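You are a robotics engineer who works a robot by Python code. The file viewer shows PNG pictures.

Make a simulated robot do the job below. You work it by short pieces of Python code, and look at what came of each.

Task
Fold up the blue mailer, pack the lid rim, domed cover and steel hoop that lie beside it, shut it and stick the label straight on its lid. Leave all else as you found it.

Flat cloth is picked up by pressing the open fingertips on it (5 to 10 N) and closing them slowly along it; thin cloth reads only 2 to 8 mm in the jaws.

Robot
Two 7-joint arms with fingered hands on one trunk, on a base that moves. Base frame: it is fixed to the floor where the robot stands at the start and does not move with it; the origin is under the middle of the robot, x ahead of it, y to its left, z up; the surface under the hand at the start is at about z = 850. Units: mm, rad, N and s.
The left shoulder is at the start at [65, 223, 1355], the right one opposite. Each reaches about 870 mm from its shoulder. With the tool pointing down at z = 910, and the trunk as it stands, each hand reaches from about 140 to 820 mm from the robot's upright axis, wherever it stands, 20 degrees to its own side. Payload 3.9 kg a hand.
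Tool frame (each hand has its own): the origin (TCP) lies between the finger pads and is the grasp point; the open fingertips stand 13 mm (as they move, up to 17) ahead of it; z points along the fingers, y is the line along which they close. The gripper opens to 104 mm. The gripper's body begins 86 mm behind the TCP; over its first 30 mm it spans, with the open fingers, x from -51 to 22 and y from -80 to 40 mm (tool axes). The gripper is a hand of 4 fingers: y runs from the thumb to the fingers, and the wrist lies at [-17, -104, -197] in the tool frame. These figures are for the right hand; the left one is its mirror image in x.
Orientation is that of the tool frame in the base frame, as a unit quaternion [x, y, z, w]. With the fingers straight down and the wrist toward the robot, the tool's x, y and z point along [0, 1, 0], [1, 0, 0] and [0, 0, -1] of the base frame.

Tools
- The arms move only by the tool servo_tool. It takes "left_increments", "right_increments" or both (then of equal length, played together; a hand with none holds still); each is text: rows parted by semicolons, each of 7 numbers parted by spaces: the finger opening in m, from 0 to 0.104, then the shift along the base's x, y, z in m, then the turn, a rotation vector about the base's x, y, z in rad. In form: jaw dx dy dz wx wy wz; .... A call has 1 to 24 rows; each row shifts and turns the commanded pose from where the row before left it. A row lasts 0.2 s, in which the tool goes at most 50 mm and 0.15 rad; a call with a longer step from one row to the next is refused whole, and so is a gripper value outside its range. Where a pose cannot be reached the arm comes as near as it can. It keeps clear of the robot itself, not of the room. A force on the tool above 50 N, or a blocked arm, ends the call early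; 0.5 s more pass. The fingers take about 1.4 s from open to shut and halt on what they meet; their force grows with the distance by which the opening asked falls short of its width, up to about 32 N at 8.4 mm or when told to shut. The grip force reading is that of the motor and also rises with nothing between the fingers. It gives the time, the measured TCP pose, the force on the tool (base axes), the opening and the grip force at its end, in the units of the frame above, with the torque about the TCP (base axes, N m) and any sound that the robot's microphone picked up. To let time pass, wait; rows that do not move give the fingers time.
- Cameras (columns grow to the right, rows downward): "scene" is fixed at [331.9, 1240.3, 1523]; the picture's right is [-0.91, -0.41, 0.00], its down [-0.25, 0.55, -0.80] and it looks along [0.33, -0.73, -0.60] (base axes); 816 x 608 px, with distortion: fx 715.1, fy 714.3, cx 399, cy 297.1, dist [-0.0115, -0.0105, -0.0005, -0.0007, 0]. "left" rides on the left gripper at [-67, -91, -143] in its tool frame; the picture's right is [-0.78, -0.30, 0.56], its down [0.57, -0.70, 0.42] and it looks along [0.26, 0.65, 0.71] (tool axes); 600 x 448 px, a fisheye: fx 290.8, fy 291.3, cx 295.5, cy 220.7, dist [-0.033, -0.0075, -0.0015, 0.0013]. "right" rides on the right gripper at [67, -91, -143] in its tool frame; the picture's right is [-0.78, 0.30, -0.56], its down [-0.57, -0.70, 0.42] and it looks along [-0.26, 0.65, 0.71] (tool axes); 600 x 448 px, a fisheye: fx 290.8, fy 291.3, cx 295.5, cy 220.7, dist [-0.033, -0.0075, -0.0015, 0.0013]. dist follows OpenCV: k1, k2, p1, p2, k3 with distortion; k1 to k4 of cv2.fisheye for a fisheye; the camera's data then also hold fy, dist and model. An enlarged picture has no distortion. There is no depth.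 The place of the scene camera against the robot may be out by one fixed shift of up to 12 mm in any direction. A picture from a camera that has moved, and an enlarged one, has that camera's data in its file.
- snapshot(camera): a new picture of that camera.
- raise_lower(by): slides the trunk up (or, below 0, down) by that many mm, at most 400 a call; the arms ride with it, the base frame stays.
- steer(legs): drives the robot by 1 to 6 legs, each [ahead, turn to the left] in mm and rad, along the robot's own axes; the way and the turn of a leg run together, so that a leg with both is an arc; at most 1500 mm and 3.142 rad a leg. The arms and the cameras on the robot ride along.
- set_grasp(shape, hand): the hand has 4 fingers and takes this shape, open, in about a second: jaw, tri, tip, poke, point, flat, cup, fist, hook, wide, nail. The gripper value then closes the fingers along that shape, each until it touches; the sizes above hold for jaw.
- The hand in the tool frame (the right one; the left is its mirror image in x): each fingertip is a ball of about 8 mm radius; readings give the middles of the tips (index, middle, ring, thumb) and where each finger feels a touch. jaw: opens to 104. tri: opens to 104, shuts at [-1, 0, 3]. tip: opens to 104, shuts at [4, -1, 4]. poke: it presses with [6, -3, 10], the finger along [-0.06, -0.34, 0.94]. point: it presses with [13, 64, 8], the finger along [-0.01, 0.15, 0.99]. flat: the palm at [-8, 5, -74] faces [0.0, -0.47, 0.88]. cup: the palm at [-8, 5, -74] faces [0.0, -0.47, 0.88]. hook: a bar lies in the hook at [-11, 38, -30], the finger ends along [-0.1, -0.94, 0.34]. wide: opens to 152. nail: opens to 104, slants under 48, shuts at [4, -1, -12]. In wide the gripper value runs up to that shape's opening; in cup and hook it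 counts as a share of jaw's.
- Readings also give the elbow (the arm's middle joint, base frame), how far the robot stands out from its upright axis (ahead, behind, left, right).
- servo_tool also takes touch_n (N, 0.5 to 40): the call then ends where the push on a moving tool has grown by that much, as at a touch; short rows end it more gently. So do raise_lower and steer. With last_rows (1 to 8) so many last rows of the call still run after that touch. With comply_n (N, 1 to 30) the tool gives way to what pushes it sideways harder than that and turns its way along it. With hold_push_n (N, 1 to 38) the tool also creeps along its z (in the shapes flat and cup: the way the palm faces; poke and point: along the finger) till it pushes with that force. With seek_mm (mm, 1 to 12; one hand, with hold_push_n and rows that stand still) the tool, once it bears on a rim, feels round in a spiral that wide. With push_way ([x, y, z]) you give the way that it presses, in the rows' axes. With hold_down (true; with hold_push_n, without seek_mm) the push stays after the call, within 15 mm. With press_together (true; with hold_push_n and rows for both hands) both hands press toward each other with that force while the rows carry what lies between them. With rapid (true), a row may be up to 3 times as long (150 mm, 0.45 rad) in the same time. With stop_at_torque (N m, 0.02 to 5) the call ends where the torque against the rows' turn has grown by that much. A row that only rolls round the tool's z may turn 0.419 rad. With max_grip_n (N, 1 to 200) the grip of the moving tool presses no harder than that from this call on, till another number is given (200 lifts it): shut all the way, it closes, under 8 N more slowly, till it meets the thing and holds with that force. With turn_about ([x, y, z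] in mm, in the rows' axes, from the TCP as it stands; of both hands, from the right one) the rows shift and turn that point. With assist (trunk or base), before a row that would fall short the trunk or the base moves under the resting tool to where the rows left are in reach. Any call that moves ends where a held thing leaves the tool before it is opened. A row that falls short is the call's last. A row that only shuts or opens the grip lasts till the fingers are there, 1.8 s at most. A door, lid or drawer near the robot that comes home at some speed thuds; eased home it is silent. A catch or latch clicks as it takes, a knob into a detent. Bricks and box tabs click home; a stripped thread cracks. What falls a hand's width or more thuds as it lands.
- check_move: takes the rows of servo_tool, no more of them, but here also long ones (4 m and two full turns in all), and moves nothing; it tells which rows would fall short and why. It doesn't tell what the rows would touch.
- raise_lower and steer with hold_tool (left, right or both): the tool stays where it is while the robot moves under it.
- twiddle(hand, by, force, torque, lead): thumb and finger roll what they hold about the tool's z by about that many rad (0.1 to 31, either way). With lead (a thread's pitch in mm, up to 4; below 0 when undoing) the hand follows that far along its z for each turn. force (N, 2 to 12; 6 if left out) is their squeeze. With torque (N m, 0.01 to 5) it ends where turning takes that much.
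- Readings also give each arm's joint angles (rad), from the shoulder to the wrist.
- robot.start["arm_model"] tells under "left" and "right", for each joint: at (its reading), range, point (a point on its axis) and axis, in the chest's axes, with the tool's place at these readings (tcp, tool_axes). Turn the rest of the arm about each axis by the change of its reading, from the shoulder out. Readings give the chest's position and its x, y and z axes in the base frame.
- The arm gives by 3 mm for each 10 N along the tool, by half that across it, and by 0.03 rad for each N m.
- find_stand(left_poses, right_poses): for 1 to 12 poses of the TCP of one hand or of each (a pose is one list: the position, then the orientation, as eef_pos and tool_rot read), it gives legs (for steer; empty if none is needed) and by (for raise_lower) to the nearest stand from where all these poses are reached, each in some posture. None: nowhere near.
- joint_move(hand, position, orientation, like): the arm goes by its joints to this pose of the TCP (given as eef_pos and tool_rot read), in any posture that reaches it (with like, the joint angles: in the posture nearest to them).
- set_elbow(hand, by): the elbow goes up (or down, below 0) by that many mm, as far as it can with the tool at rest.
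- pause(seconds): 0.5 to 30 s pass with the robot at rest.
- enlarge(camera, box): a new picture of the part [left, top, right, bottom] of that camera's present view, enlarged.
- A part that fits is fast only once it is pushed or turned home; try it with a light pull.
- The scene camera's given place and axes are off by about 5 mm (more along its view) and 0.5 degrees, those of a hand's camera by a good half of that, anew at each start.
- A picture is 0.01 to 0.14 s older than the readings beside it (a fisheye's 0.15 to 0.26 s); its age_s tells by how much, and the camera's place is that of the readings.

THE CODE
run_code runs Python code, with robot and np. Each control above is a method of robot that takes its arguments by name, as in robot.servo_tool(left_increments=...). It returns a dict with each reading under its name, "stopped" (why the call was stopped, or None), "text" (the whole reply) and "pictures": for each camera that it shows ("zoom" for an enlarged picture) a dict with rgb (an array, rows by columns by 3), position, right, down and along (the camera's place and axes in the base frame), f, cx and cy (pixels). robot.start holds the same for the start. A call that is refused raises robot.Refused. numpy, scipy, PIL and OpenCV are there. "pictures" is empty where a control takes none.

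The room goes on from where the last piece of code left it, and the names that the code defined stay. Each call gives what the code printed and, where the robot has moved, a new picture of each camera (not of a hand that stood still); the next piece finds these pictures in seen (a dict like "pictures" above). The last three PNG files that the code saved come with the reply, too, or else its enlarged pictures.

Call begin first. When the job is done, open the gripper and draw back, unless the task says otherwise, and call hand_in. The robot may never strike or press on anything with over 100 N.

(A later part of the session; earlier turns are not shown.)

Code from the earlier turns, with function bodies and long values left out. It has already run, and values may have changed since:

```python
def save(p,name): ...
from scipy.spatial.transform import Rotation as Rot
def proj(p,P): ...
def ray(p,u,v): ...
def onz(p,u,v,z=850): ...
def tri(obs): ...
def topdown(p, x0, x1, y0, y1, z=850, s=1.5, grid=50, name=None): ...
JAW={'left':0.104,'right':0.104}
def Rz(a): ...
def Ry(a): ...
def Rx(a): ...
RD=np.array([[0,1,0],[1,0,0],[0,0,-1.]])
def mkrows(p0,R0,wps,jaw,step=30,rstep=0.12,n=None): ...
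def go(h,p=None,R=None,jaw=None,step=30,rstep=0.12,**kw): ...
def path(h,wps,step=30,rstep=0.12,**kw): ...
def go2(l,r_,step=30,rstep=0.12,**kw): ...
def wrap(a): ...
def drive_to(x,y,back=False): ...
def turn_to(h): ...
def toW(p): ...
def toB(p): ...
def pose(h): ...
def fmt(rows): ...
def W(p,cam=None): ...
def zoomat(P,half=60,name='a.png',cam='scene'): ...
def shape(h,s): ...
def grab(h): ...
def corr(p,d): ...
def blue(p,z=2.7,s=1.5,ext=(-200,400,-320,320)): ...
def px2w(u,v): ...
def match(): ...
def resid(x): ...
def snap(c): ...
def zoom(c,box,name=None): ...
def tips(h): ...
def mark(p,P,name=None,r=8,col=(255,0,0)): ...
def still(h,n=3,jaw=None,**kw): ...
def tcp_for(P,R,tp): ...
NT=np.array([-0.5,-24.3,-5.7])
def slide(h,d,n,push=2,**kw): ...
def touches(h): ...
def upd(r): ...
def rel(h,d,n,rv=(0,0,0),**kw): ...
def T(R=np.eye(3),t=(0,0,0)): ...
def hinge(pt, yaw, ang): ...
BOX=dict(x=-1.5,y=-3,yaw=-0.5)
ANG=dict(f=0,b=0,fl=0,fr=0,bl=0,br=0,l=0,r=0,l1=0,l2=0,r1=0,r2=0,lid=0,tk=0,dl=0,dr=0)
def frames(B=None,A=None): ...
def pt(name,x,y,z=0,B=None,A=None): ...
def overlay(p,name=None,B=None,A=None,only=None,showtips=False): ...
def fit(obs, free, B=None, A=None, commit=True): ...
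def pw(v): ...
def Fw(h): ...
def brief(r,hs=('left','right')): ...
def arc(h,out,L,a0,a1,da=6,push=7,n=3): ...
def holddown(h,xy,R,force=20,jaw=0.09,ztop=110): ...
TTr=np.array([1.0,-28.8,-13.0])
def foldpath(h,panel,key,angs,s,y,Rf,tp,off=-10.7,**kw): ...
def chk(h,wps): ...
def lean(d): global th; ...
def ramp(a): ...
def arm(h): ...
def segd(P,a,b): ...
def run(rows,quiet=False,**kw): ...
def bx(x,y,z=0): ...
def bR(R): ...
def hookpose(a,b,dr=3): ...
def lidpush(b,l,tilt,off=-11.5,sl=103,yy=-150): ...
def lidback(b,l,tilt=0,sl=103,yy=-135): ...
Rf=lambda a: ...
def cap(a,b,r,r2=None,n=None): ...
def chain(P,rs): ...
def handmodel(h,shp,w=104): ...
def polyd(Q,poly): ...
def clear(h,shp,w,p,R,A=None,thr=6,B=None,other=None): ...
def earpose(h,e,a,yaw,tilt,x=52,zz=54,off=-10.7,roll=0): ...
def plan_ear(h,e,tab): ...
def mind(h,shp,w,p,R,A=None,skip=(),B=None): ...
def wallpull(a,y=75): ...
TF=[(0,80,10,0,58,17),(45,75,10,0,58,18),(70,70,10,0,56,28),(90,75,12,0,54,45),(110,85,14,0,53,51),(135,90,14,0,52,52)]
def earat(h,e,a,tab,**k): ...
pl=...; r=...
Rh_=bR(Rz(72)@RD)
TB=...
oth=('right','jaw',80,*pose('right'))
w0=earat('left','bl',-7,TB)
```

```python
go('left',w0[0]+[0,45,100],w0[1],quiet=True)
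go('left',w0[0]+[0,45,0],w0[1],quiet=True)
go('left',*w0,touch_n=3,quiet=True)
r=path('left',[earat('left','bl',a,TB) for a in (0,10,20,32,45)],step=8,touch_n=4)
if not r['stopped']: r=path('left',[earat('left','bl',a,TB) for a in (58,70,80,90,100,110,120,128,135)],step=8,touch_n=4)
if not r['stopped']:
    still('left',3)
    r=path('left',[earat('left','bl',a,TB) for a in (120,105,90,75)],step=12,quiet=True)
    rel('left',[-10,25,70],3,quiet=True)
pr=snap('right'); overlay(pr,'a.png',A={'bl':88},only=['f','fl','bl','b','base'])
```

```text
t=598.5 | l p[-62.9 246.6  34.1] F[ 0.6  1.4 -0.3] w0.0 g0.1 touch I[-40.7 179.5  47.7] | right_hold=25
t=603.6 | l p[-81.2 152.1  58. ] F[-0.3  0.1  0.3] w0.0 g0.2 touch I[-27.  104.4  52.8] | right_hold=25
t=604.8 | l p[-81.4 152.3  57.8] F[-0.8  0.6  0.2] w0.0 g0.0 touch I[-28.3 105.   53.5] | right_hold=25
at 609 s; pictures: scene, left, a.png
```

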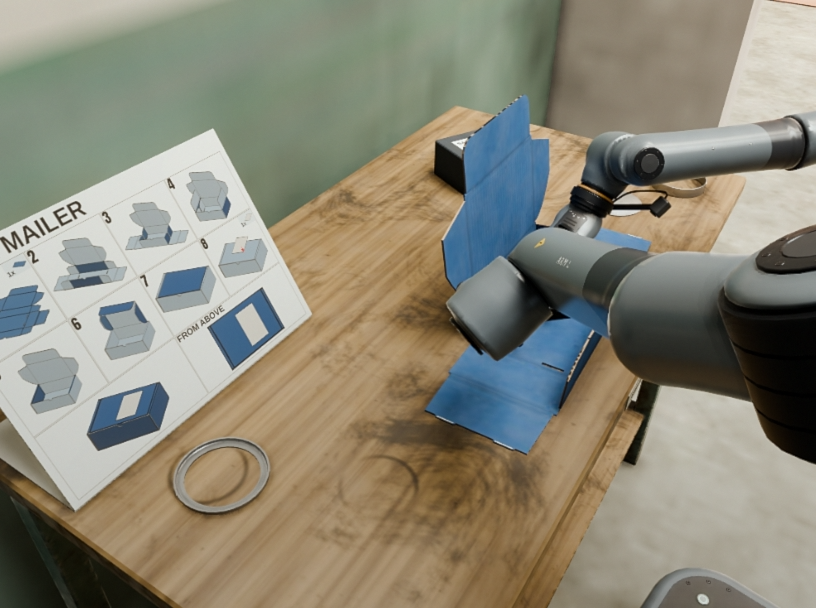

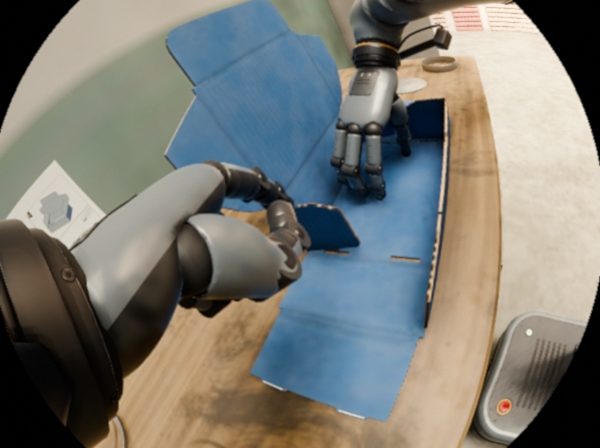

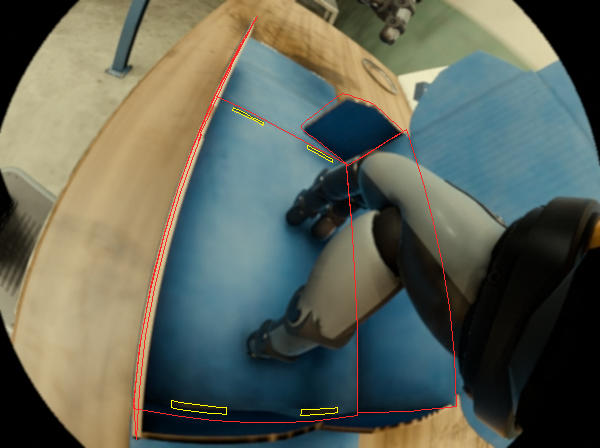

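```python
ANG.update(bl=92,b=81,f=88)
for a in (0,45,60,70,80,90,110,135): print(a,clear('left','point',0,*earat('left','fl',a,TF),A={'fl':a},thr=8,other=oth))
w0=earat('left','fl',-12,TF)
go('left',w0[0]+[-10,0,100],w0[1],quiet=True)
go('left',*w0,touch_n=3)
r=path('left',[earat('left','fl',a,TF) for a in (0,8,20,32,45,58)],step=8,touch_n=4.5)
if not r['stopped']: r=path('left',[earat('left','fl',a,TF) for a in (70,80,90,100,110,120,127,132)],step=8,touch_n=4)
if not r['stopped']:
    still('left',2)
    r=path('left',[earat('left','fl',a,TF) for a in (120,105,90)],step=12,quiet=True)
    rel('left',[0,20,0],2,quiet=True); rel('left',[0,20,70],3,quiet=True)
pr=snap('right'); overlay(pr,'a.png',A={'fl':88},only=['f','fl','bl','b','base'])
```

```text
0 I-fl -3
45 I-fl -1
60 I-fl -1
70 I-fl -0
80 I-fl -1
90 I-fl -1
110 I-fl -1
135 I-fl -1
t=615.4 | l p[-197.2  228.8   30. ] F[ 0.4 -0.1  0.3] w96.0 g0.1 | right_hold=25
t=618.6 | l p[-132.5  225.7   40.5] F[-0.5  1.1 -0.3] w96.0 g0.2 touch I[-108.8  160.2   45.5] | right_hold=25
t=622.7 | l p[-103.4  161.5   70.9] F[ 0.3  1.4 -0.2] w0.0 g0.1 touch I[-109.    92.1   69.9] | right_hold=25
t=624.0 | l p[-102.5  160.4   70.2] F[0.6 1.2 0.3] w0.0 g0.1 touch I[-107.7   89.2   70.1] | right_hold=25
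at 628 s; pictures: scene, left, a.png
```

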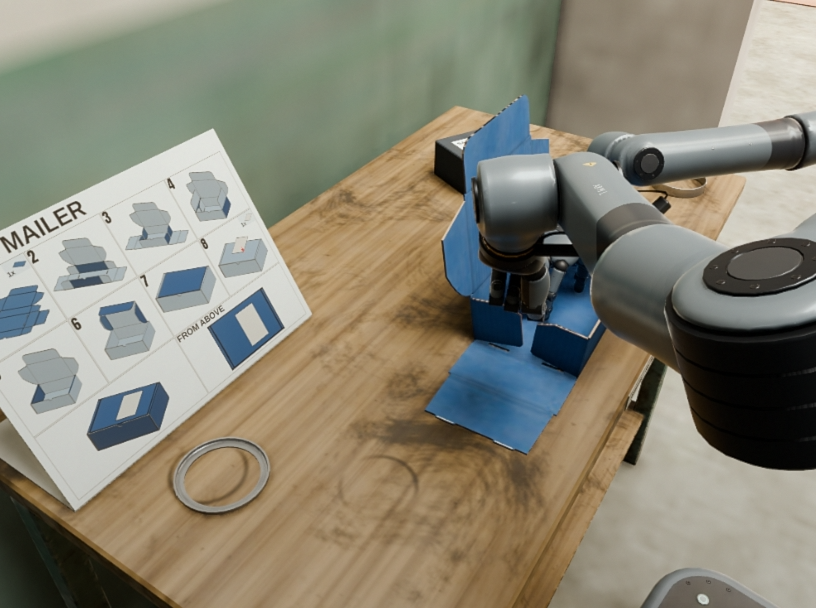

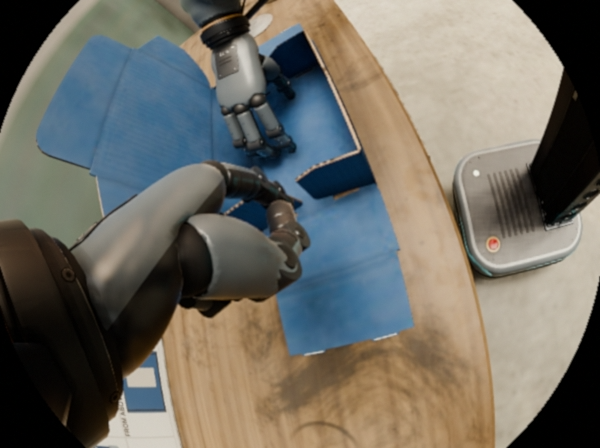

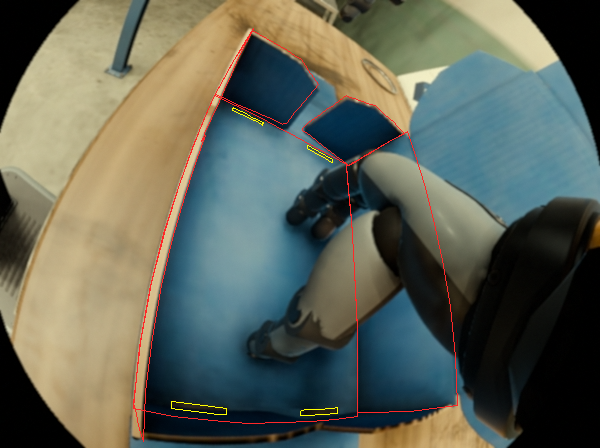

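```python
ANG.update(fl=90)
go('left',bx(0,290,130),bR(Rz(-90)@RD),quiet=True)
shape('left','nail')
pl=snap('left'); 
Rl=bR(Rz(-90)@Ry(-4.5)@RD)
go('left',tcp_for(bx(0,283,60),Rl,NT),Rl,jaw=0.04,quiet=True)
pl=snap('left'); overlay(pl,'a.png',only=['l','l1','l2','base'])
go('left',tcp_for(bx(0,283,7),Rl,NT),Rl,quiet=True)
r=go('left',tcp_for(bx(0,283,-5),Rl,NT),Rl,step=1.5,touch_n=2)
r=slide('left',[0,0,0],3,push=3)
inw=Rz(BOX['yaw'])@np.array([0,-1.,0])
for i in range(7):
    r=slide('left',inw*2.5,2,push=3)
    if Fw('left')@inw<-4: break
def tob(P): return Rz(-BOX['yaw'])@(np.array(P)-[BOX['x'],BOX['y'],0])
print(tob(touches('left')[3]))
```

```text
left nail [[-11.8, 57.7, 2.0], [10.9, -5.4, -46.7], [29.5, -6.9, -55.5], [-0.8, -56.4, 3.0]] 98.6 None
t=633.2 STOP:stopped in row 6 (left hand): the force on the tool changed by as much as was asked; the commanded p | l p[-102.   272.    -3.1] F[0.3 0.2 0.8] w40.3 g0.1 | right_hold=25
t=633.9 | l p[-101.9  271.9   -3.5] F[0.3 0.2 2.2] w40.5 g0.0 touch I[-111.9  247.8    1.8] T[-110.6  302.1   -1.1] | right_hold=25
t=634.8 | l p[-103.7  269.8   -2.5] F[-0.8  2.2  5.7] w40.6 g0.0 touch T[-112.1  298.5    0.4] | right_hold=25
t=635.7 | l p[-101.6  268.4   -2.5] F[-0.   1.   1.2] w40.6 g0.0 touch T[-110.4  299.1   -1.6] | right_hold=25
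t=636.4 | l p[-101.7  267.    -2.4] F[0.  3.7 4. ] w40.6 g0.0 touch T[-106.   294.2    0.4] | right_hold=25
t=637.1 | l p[-101.9  266.9   -2.4] F[0.6 5.7 4.4] w41.0 g0.1 touch T[-104.9  291.9    0.4] | right_hold=25
[  2.1 279.    0.4]
at 637 s; pictures: scene, left, a.png
```

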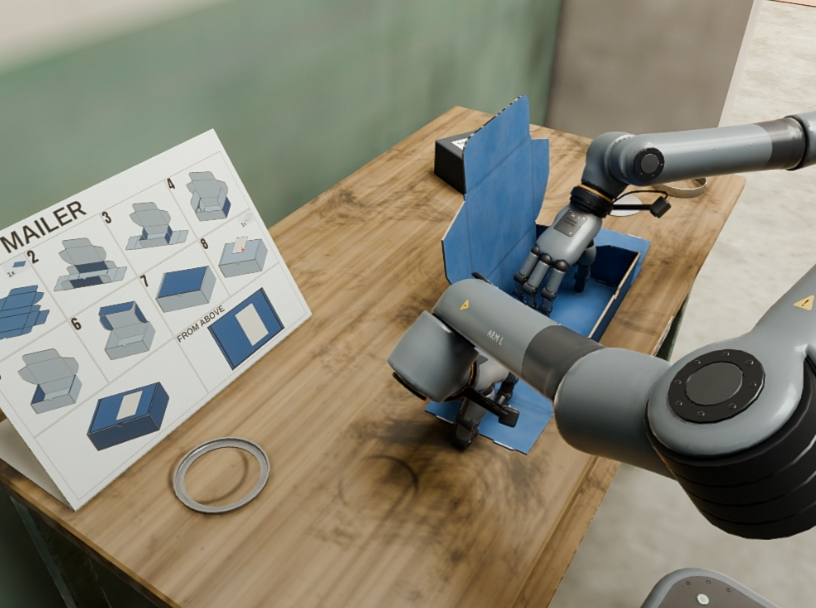

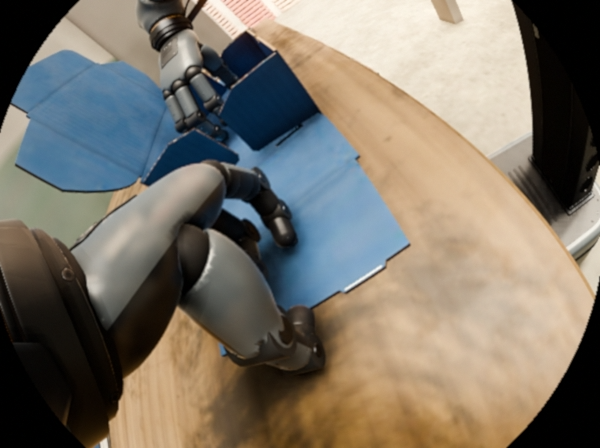

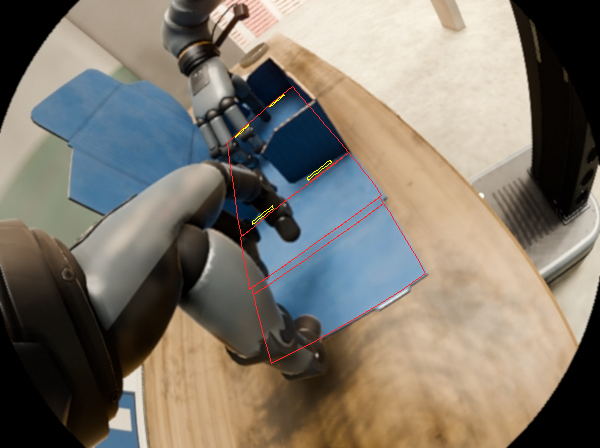

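```python
def arc2(h,out,L,stages,push=10):
    out=np.array(out,float); up=np.array([0,0,1.])
    P=lambda a: L*(np.cos(np.radians(a))*out+np.sin(np.radians(a))*up)
    for a0,a1,n in stages:
        aa=np.linspace(a0,a1,n+1)
        rows=[[JAW[h],*((P(aa[i+1])-P(aa[i]))/1000),0,0,0] for i in range(n)]
        r=run({h:rows},hold_push_n=push,push_way=pw(-P((a0+a1)/2)/L))
        t=touches(h)
        if r['stopped'] or not t or t[3] is None: print('lost at',a1); return False
        print('   box',tob(t[3]))
    return True
r=rel('left',[0,0,0],3,hold_push_n=10,push_way=pw(inw))
ok=arc2('left',-inw,77,[(0,20,6),(20,42,6),(42,66,6)])
pr=snap('right'); overlay(pr,'a.png',A={'l1':33,'l2':33},only=['l','l1','l2','base'])
```

```text
t=638.1 | l p[-101.9  266.7   -2.6] F[-1.5  7.7  4. ] w41.3 g0.0 touch I[-111.1  243.2    2.7] T[-104.   292.     0.2] | right_hold=25
t=639.8 | l p[-100.9  263.5   22.9] F[-2.3 11.7  3.2] w41.3 g0.0 touch T[-101.8  287.3   26.9] | right_hold=25
   box [  4.2 274.   26.9]
t=641.5 | l p[-98.2 246.9  49.7] F[-2.3  8.8  6.8] w40.4 g0.1 touch T[-98.5 268.9  54.3] | right_hold=25
   box [  4.1 255.3  54.3]
t=643.2 | l p[-93.2 219.6  68.9] F[-0.6  3.8  5.4] w39.1 g0.1 touch T[-102.4  239.    72.7] | right_hold=25
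   box [ -5.3 226.6  72.7]
at 643 s; pictures: scene, left, a.png
```

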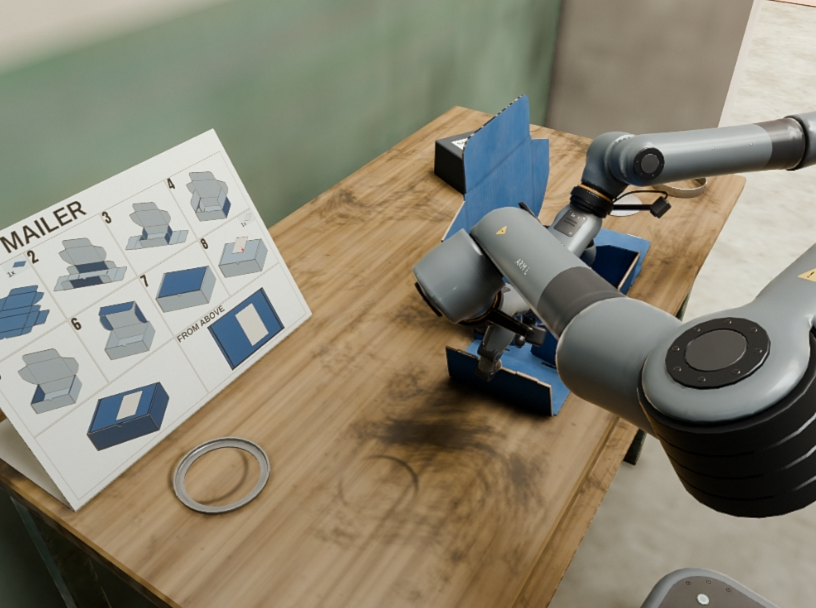

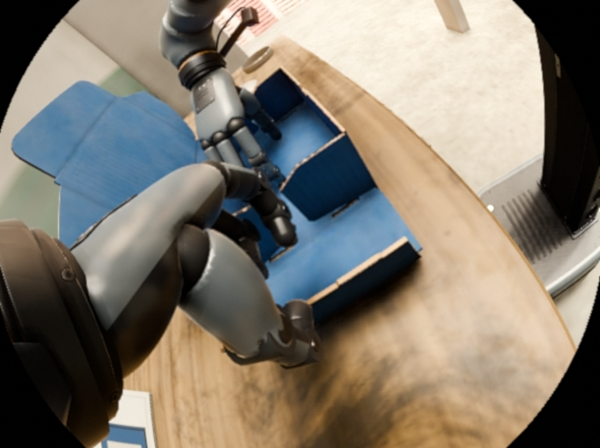

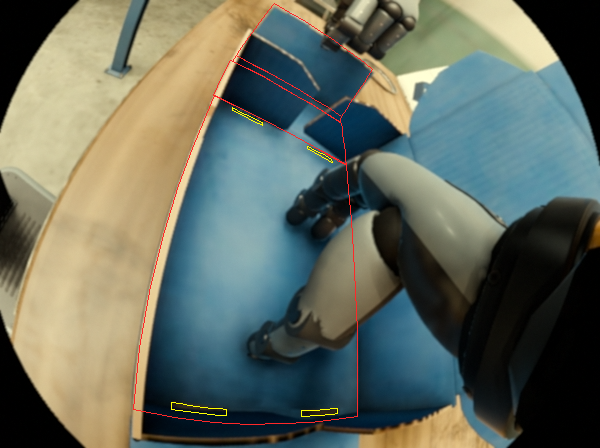

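```python
rel('left',-inw*8+[0,0,18],3,quiet=True)
rel('left',-inw*70+[0,0,0],4,quiet=True)
pl=snap('left'); overlay(pl,'a.png',A={'l1':17,'l2':17},only=['l','l1','l2','base'])
z=zoom('scene',[400,300,600,450]); overlay(z,'b.png',A={'l1':17,'l2':17},only=['l','l1','l2','base'])
```

```text
at 646 s; pictures: scene, left, a.png, b.png
```

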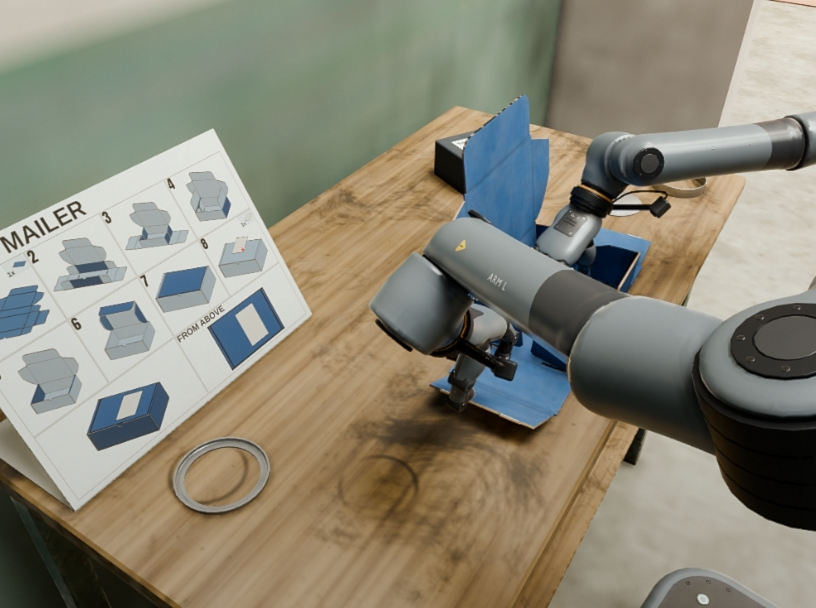

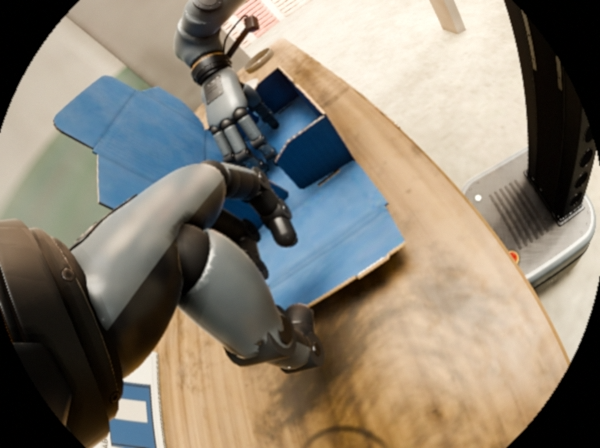

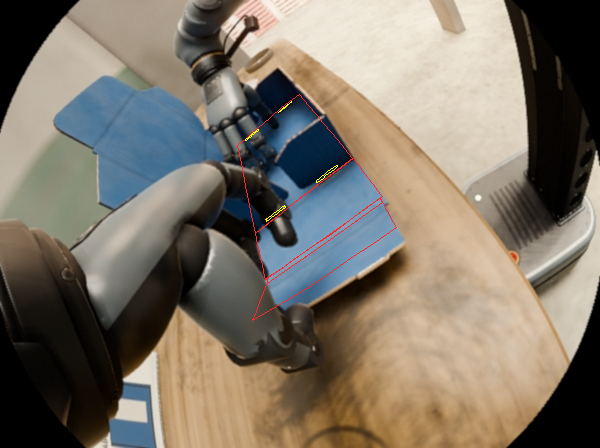

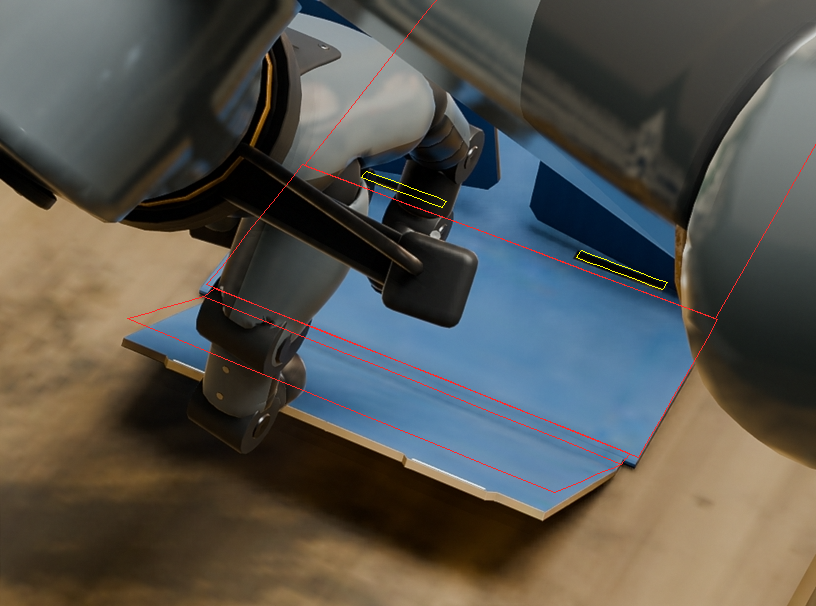

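```python
fit([(z,(544,512),'l2',(73,71)),(z,(123,339),'l2',(73,-71))],['l1','l2'],A={'l1':12,'l2':12},commit=False)
ANG.update(l1=12,l2=12)
rel('right',[0,0,20],2,quiet=True)
Rh_=bR(Rz(75)@RD)
print(clear('right','jaw',45,bx(5,-50,14),Rh_,thr=12))
holddown('right',bx(5,-50),Rh_,force=22,jaw=0.045,ztop=35)
def sidethumb(h,l,a1,a2,s=60,off=-10.7,tilt=None):
    sg=1 if h=='right' else -1; k=h[0]; th=l+a1+a2
    if tilt is None: tilt=np.interp(th,[25,50,90,130,150],[-12,-5,3,22,32])
    R=bR(Rz(sg*90)@Ry(tilt)@RD); A={k:l,k+'1':a1,k+'2':a2}
    return (tcp_for(pt(k+'2',s,0,off,A=A),R,TTr*[sg,1,1]),R),A
oth=('right','jaw',45,*pose('right'))
SEQ=[(0,12,12),(5,16,16),(15,19,19),(30,20,20),(45,20,20),(60,20,20),(75,20,20),(88,20,20),(90,30,24),(90,38,24)]
for q in SEQ:
    w,A=sidethumb('left',*q); print(q,tob(w[0]),clear('left','nail',40,*w,A=A,thr=5,other=oth))
```

```text
{'l1': np.float64(27.7), 'l2': np.float64(-0.0)} res [1.  0.5]
I-table 2, I-base -0, M-table 2, M-base -0, R-table 6, R-base 4, T-table 3, T-base 1, T-fr 5
t=649.6 STOP:stopped in row 5 (right hand): the force on the tool changed by as much as was asked; the commanded  | r p[-39.6 -32.3  16.1] F[ 0.3  0.1 -0.4] w46.0 g0.1
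t=650.7 | r p[-39.9 -29.1  15.4] F[-2.1 -0.9 16.6] w45.6 g0.0 touch I[-51.6   1.3   2.2] T[-46.7 -65.1   2.7] | right_hold=22
(0, 12, 12) [  1.  229.6  12.4] T-l2 -0
(5, 16, 16) [  1.  224.6  31.1] T-l2 -0
(15, 19, 19) [  1.  212.5  57.1] T-l2 -0
(30, 20, 20) [  1.  190.2  85.9] T-l2 -0
(45, 20, 20) [  1.  162.8 106.9] T-l2 -0
(60, 20, 20) [  1.  131.3 118.5] T-l2 -0
(75, 20, 20) [  1.   98.  120.6] T-l2 -0
(88, 20, 20) [  1.   69.2 115.1] T-l2 -0
(90, 30, 24) [  1.   54.6 101.7] I-opalm -1, I-oI 1, T-l2 -0
(90, 38, 24) [ 1.  49.3 93.7] I-opalm -9, I-oI -8, M-opalm 7, M-oI 8, M-oM 12, R-opalm 10, R-oM 11, T-l2 -0
at 651 s; pictures: scene, right
```

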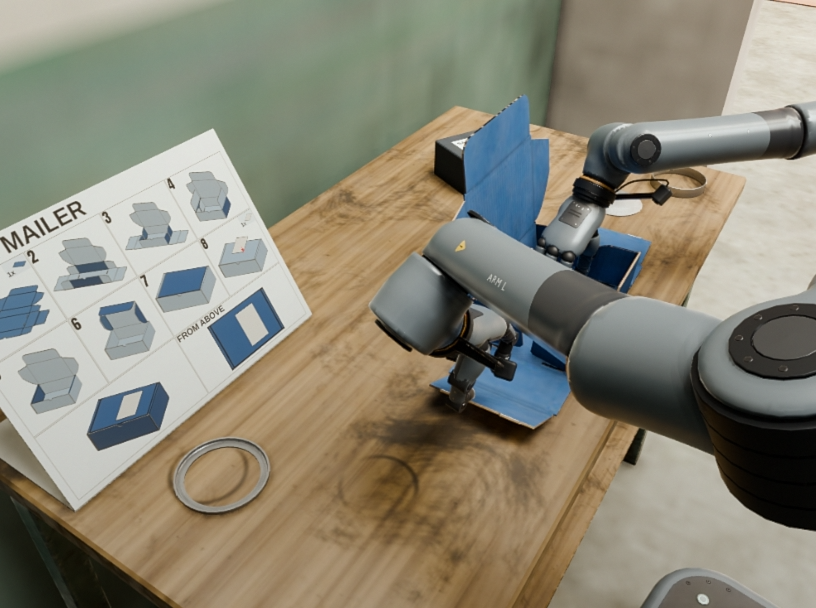

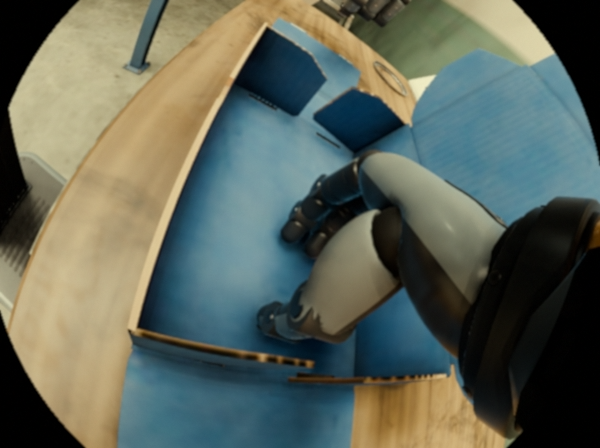

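```python
ANG.update(l1=27,l2=0)
w,A=sidethumb('left',0,24,0,s=60)
go('left',w[0]-inw*34+[0,0,50],w[1],quiet=True)
go('left',w[0]-inw*34+[0,0,0],w[1],touch_n=3,quiet=True)
go('left',*w,touch_n=3,step=8)
SEQ=[(5,28,5),(15,31,8),(30,32,9),(45,32,9),(60,32,9)]
r=path('left',[sidethumb('left',*q)[0] for q in SEQ],step=10,touch_n=5)
pr=snap('right'); overlay(pr,'a.png',A=sidethumb('left',*SEQ[-1])[1],only=['l','l1','l2','base'])
```

```text
t=656.6 | l p[-94.8 243.6  14.3] F[-1.2  0.4 -0.1] w40.6 g0.2 | right_hold=22
t=663.2 | l p[-79.4 144.1 118.3] F[1.3 1.5 0.8] w40.5 g0.1 touch T[-79.7 165.4 128.4] | right_hold=22
at 663 s; pictures: scene, left, a.png
```

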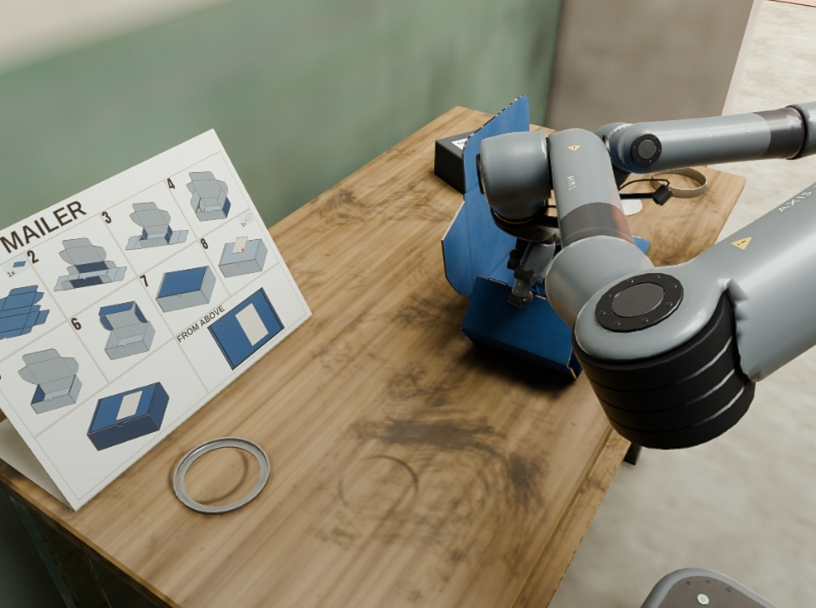

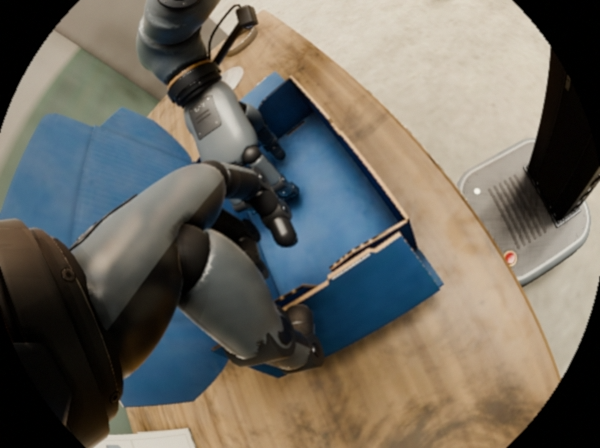

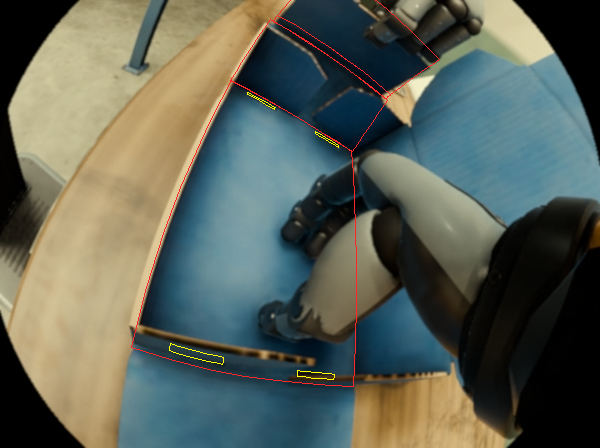

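```python
SEQ=[(70,32,9),(80,32,9),(88,33,9),(90,40,10)]
for q in SEQ:
    w,A=sidethumb('left',*q,tilt=min(14,np.interp(sum(q),[90,130],[3,22]))); print(q,clear('left','nail',40,*w,A=A,thr=5,other=oth))
r=path('left',[sidethumb('left',*q,tilt=min(14,np.interp(sum(q),[90,130],[3,22])))[0] for q in SEQ],step=8,touch_n=5); still('left',4)
pr=snap('right'); overlay(pr,'a.png',A=sidethumb('left',*SEQ[-1])[1],only=['l','l1','l2','base'])
z=zoom('scene',[420,240,640,405]); overlay(z,'b.png',A=sidethumb('left',*SEQ[-1])[1],only=['l','l1','l2'])
```

```text
(70, 32, 9) T-l2 -0
(80, 32, 9) T-l2 -0
(88, 33, 9) T-l2 -0
(90, 40, 10) I-opalm 12, T-l2 -0
t=666.8 | l p[-64.   65.7 108.9] F[0.3 1.1 0.7] w40.3 g0.0 touch T[-62.8  86.9 118.6] | right_hold=22
t=667.8 | l p[-63.9  65.8 108.9] F[-0.3  0.5  0.9] w40.6 g0.0 touch T[-64.4  86.1 119.7] | right_hold=22
at 668 s; pictures: scene, left, a.png, b.png
```

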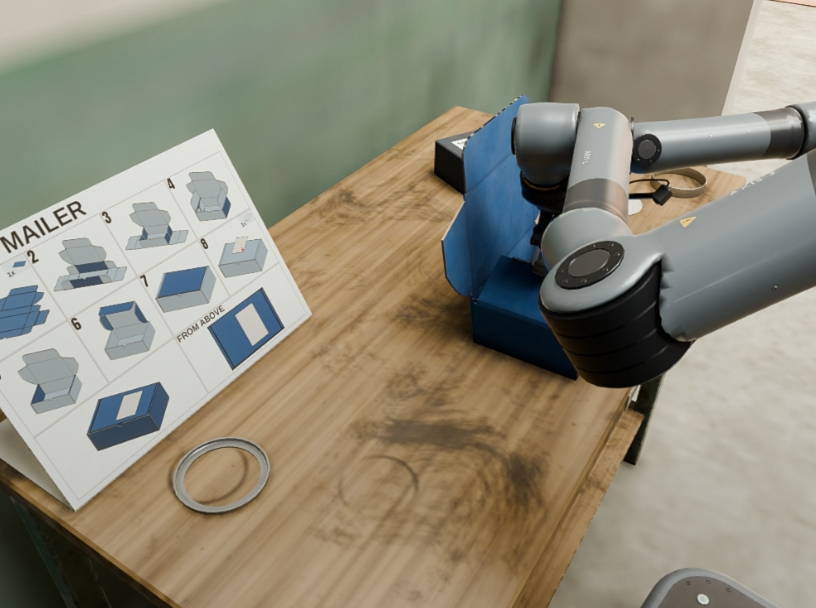

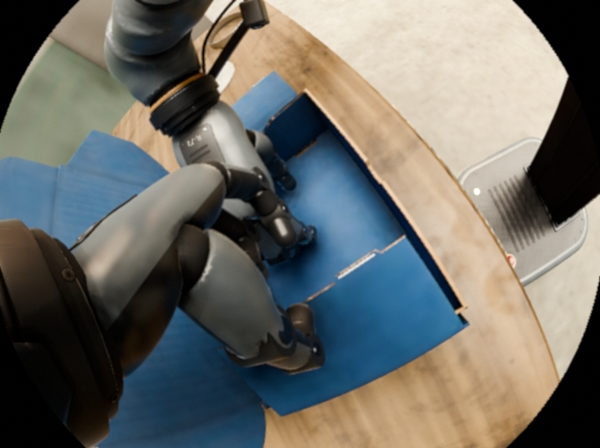

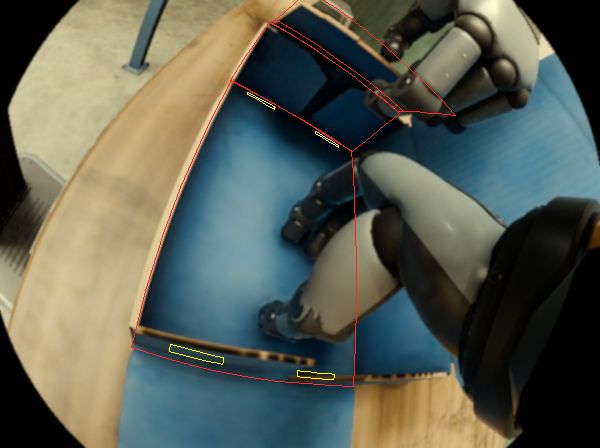

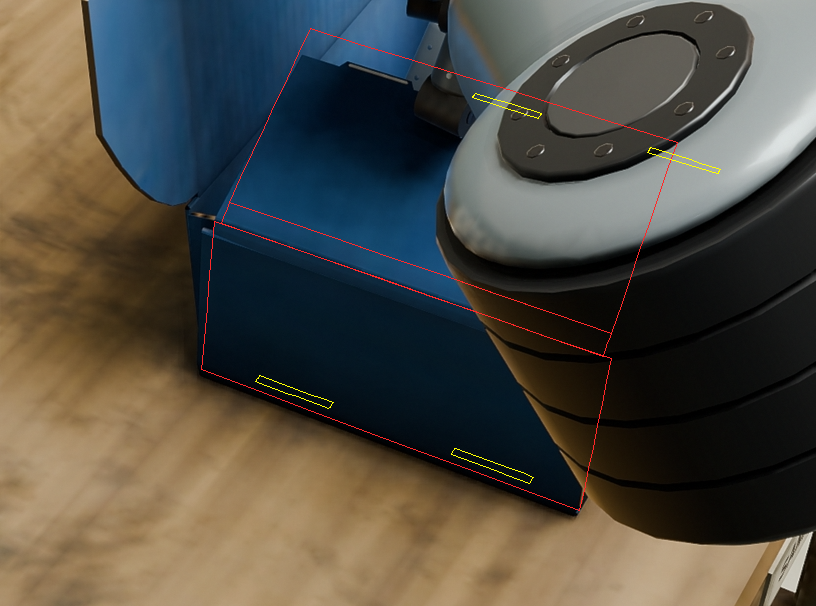

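```python
robot.pause(seconds=5)
r=path('left',[sidethumb('left',*q,tilt=5)[0] for q in [(85,38,5),(70,36,3),(55,32,0),(42,30,0)]],step=14)
rel('left',-inw*25+[0,0,50],3,quiet=True)
pl=snap('left'); overlay(pl,'a.png',A={'l':58,'l1':38,'l2':0},only=['l','l1','l2','base'])
z=zoom('scene',[420,240,640,405]); overlay(z,'b.png',A={'l':58,'l1':38,'l2':0},only=['l','l1','l2'])
```

```text
t=675.7 | l p[-86.6 194.2  97.2] F[0.2 0.5 0. ] w40.2 g0.1 | right_hold=22
at 677 s; pictures: scene, left, a.png, b.png
```

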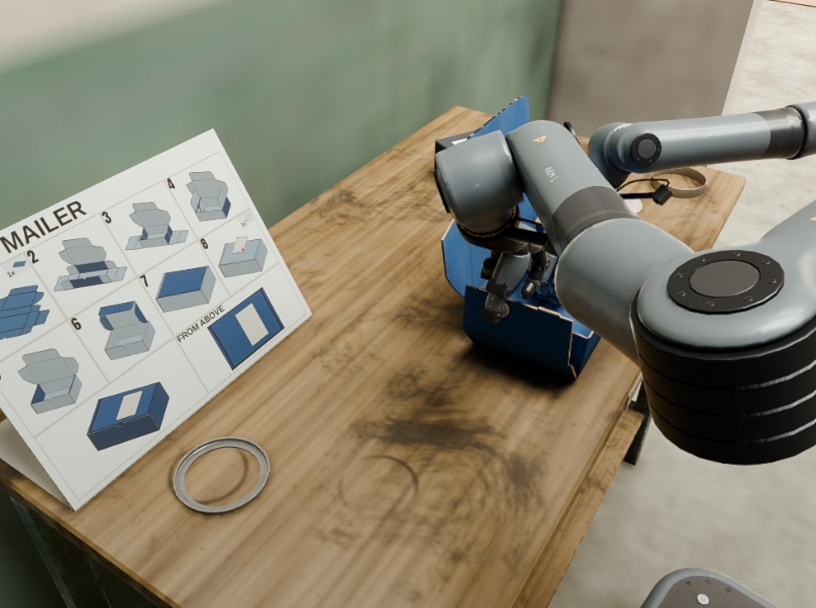

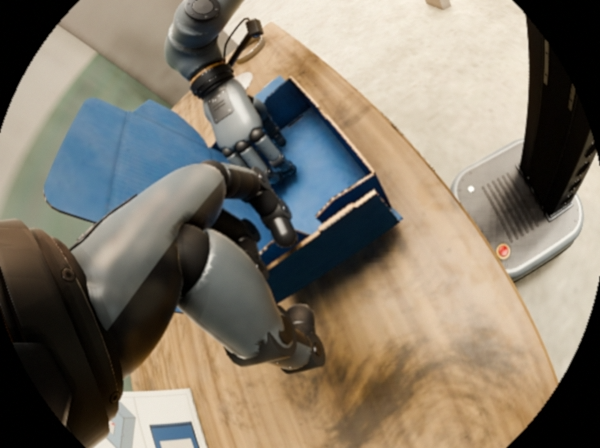

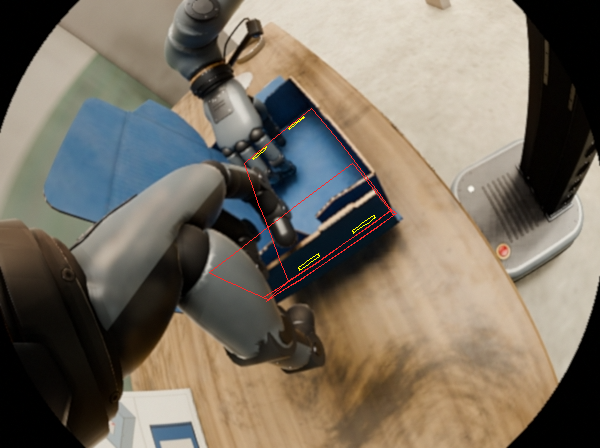

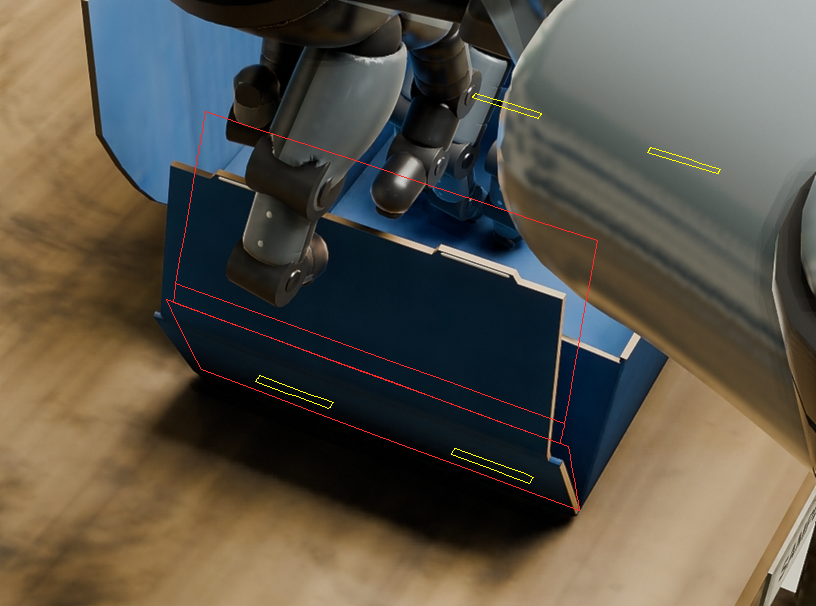

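```python
fit([(z,(564,294),'l2',(73,71)),(z,(173,161),'l2',(73,-71)),(z,(559,458),'l',(73,77))],['l','l1'],A={'l':55,'l1':33,'l2':1})
rel('left',-inw*60+[0,0,10],3,quiet=True)
shape('left','jaw')
def rollpose(h,l,a1,a2,d=50,tilt=None,w=104,zt=52,gap=0,off=-10.7):
    sg=1 if h=='right' else -1; k=h[0]; A={k:l,k+'1':a1,k+'2':a2}
    Fp=pt(k+'2',d,0,off,A=A)
    if tilt is None:
        Tp=pt(k,zt,0,-10.7-gap,A={k:90}); v=tob(Fp)-tob(Tp); tilt=-np.degrees(np.arctan2(v[2],abs(v[1]))); w=np.linalg.norm(v)-16
    R=bR(Rz(sg*90)@Ry(tilt)@RD)
    return (tcp_for(Fp,R,[-6*sg,w/2+8,3.5]),R,w/1000),A,tilt,w
RS=[dict(l=54,a1=30,a2=0,d=52,tilt=-42,w=90,off=-22),dict(l=62,a1=38,a2=5,d=52,tilt=-42,w=90),dict(l=75,a1=45,a2=8,d=52,tilt=-42,w=90),dict(l=88,a1=50,a2=9,d=52,tilt=-40,w=90),
    dict(l=90,a1=66,a2=10,d=50,tilt=-36,w=80),dict(l=90,a1=82,a2=12,d=48,gap=4),dict(l=90,a1=90,a2=22,d=47,gap=1),dict(l=90,a1=90,a2=38,d=45),dict(l=90,a1=90,a2=54,d=44,zt=46),dict(l=90,a1=90,a2=70,d=44,zt=40),dict(l=90,a1=90,a2=88,d=44,zt=36)]
for q in RS:
    w,A,t,ww=rollpose('left',**q); print(list(A.values()),tob(w[0]),'tilt %.0f w %.0f'%(t,ww),clear('left','jaw',ww,w[0],w[1],A=A,thr=4,other=oth))
chk('left',[rollpose('left',**q)[0][:2] for q in RS])
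```

```text
{'l': np.float64(53.9), 'l1': np.float64(25.1)} res [0.8 1.2 1.4]
left jaw [[-11.4, 56.2, 4.2], [10.7, 55.6, 4.5], [33.8, 50.5, 2.5], [0.4, -57.9, 1.9]] 95.5 None
[54, 30, 0] [ -6.  232.8  86.8] tilt -42 w 90 
[62, 38, 5] [ -6.  191.4  95.7] tilt -42 w 90 I-l2 0, M-l2 0, R-l2 4
[75, 45, 8] [ -6.  152.8  95.3] tilt -42 w 90 I-l2 0, M-l2 0
[88, 50, 9] [ -6.  121.3  87.3] tilt -40 w 90 I-l2 0, M-l2 0
[90, 66, 10] [ -6.  107.2  76.3] tilt -36 w 80 I-l2 0, M-l2 0, R-l2 4
[90, 82, 12] [ -6.  100.2  72.7] tilt -22 w 62 I-l2 0, M-l2 0, R-l2 4
[90, 90, 22] [-6.  98.5 64.8] tilt -11 w 53 I-l2 0, M-l2 0, R-l2 3, T-l 1
[90, 90, 38] [ -6.  100.2  59.1] tilt -2 w 45 I-l2 -0, M-l2 -0, R-l2 3, T-fl 3, T-l 0
[90, 90, 54] [ -6.  103.7  51. ] tilt 2 w 38 I-l2 -0, M-l2 -0, R-l2 2, T-fl 3, T-l 0
[90, 90, 70] [ -6.  108.2  43.8] tilt 6 w 29 I-l2 -0, M-l2 -0, R-l2 2, T-fl 3, T-l 0
[90, 90, 88] [ -6.  114.3  38.8] tilt 12 w 16 I-l2 -0, M-l2 -0, R-l2 1, T-fl 3, T-l 0
every row is in reach
left fingertips at the last pose, as now bent (base frame): [[464.0, 415.0, 872.0], [487.0, 413.0, 871.0], [510.0, 411.0, 875.0], [489.0, 527.0, 899.0]]
at 679 s; pictures: scene, left
```

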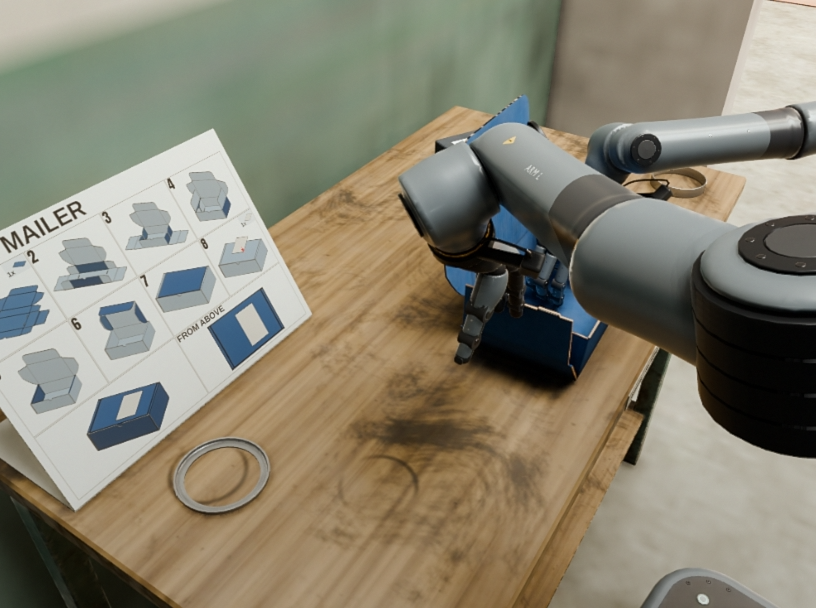

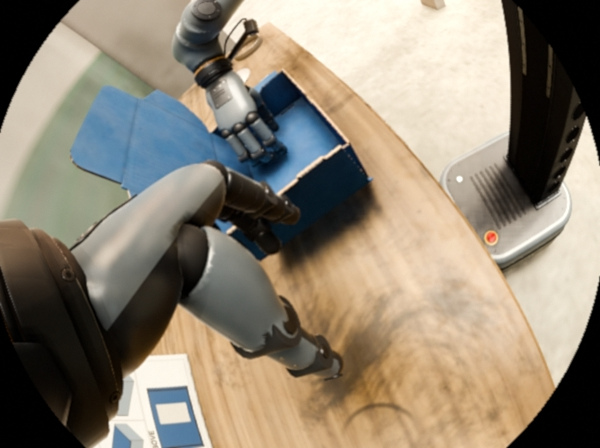

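```python
def mkrows(p0,R0,wps,jaw,step=30,rstep=0.12,n=None):
    rows=[]
    for w in wps:
        p1,R1=w[0],w[1]; j=w[2] if len(w)>2 and w[2] is not None else jaw
        if R1 is None:R1=R0
        if p1 is None:p1=p0
        d=np.array(p1,float)-p0; rv=Rot.from_matrix(R1@R0.T).as_rotvec()
        k=n or max(1,int(np.ceil(np.linalg.norm(d)/step-1e-6)),int(np.ceil(np.linalg.norm(rv)/rstep-1e-6)))
        m=max(1,min(k,int(abs(j-jaw)/0.0035)))
        for i in range(k): rows.append([jaw+(j-jaw)*np.ceil((i+1)*m/k)/m,*(d/k/1000),*(rv/k)])
        p0=np.array(p1,float);R0=R1;jaw=j
    return rows
WP=[rollpose('left',**q)[0] for q in RS]
go('left',WP[0][0]-inw*25+[0,0,30],WP[0][1],jaw=0.09,quiet=True)
go('left',*WP[0],touch_n=3,quiet=True)
r=path('left',WP[1:4],step=10,touch_n=6)
if not r['stopped']: r=path('left',WP[4:6],step=6,touch_n=8)
pr=snap('right'); overlay(pr,'a.png',A=rollpose('left',**RS[5])[1],only=['l','l1','l2','base'])
z=zoom('scene',[420,240,640,405]); overlay(z,'b.png',A=rollpose('left',**RS[5])[1],only=['l','l1','l2'])
```

```text
t=689.0 | l p[-82.6 133.4  87.3] F[0.3 1.2 2. ] w92.6 g0.1 touch M[-63.3  85.3 112. ] | right_hold=22
t=690.6 | l p[-79.5 113.   71.6] F[-1.2  1.7  0.2] w55.5 g5.0 touch I[-83.   78.4  74. ] M[-60.6  78.4  74.3] T[-84.1 134.5  56.3] | right_hold=22
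at 691 s; pictures: scene, left, a.png, b.png
```

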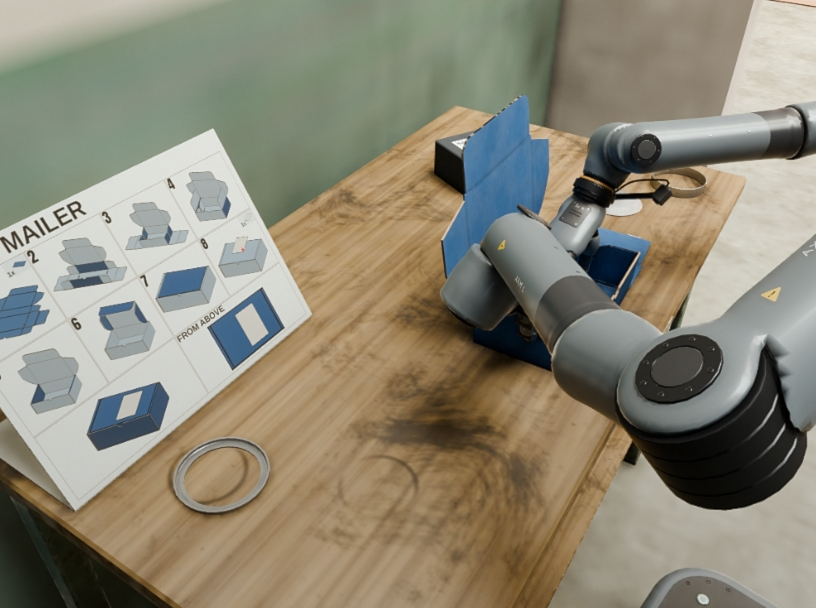

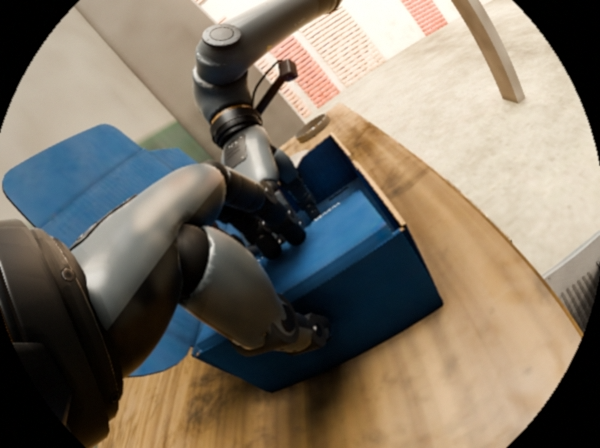

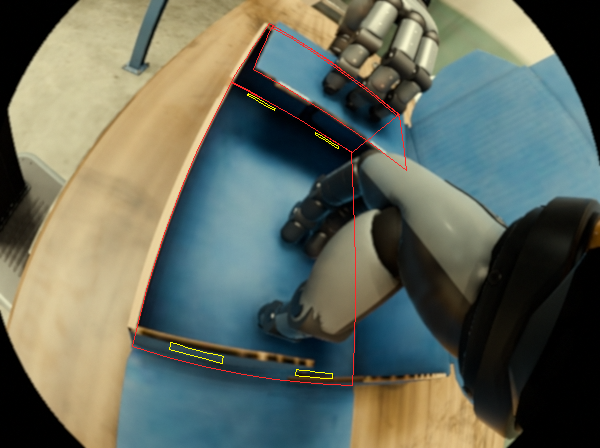

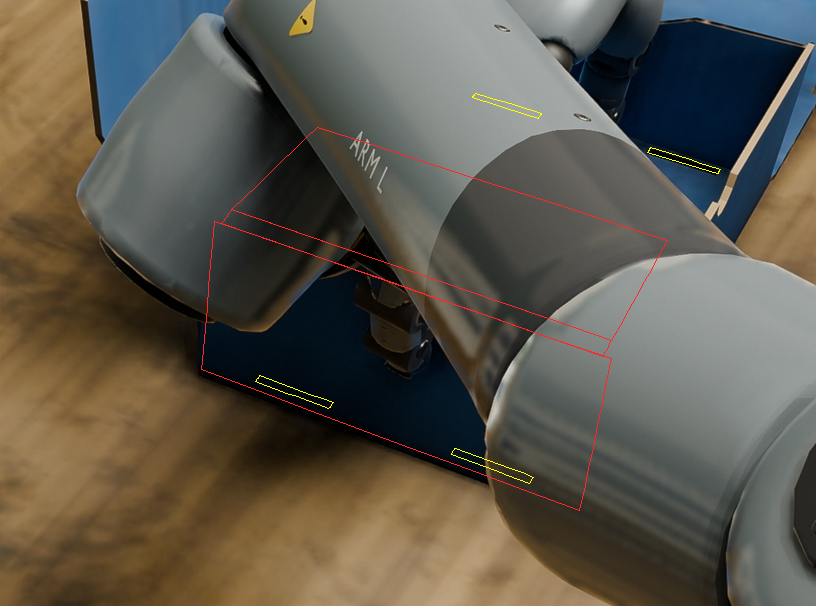

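```python
for i in (6,7,8):
    r=path('left',[WP[i]],step=4,rstep=0.06,touch_n=10)
    if r['stopped']: break
pr=snap('right'); overlay(pr,'a.png',A=rollpose('left',**RS[i])[1],only=['l','l1','l2','base'])
```

```text
t=691.9 | l p[-80.3 115.5  64.8] F[-0.3  1.5  1.2] w50.2 g2.1 touch I[-84.6  83.2  61.5] M[-62.8  83.2  59.8] T[-84.9 138.   55.5] | right_hold=22
t=693.0 | l p[-79.9 116.4  57.9] F[-1.2  4.2  3.8] w43.5 g5.1 touch I[-83.9  90.4  49.2] M[-65.1  89.4  46.2] T[-83.5 137.6  54.1] | right_hold=22
t=694.0 | l p[-79.5 118.2  54.8] F[-2.5  5.   7.7] w38.1 g10.2 touch I[-85.3  93.5  44.4] M[-64.3  95.4  41.8] T[-84.7 138.9  53.7] | right_hold=22
at 694 s; pictures: scene, left, a.png
```

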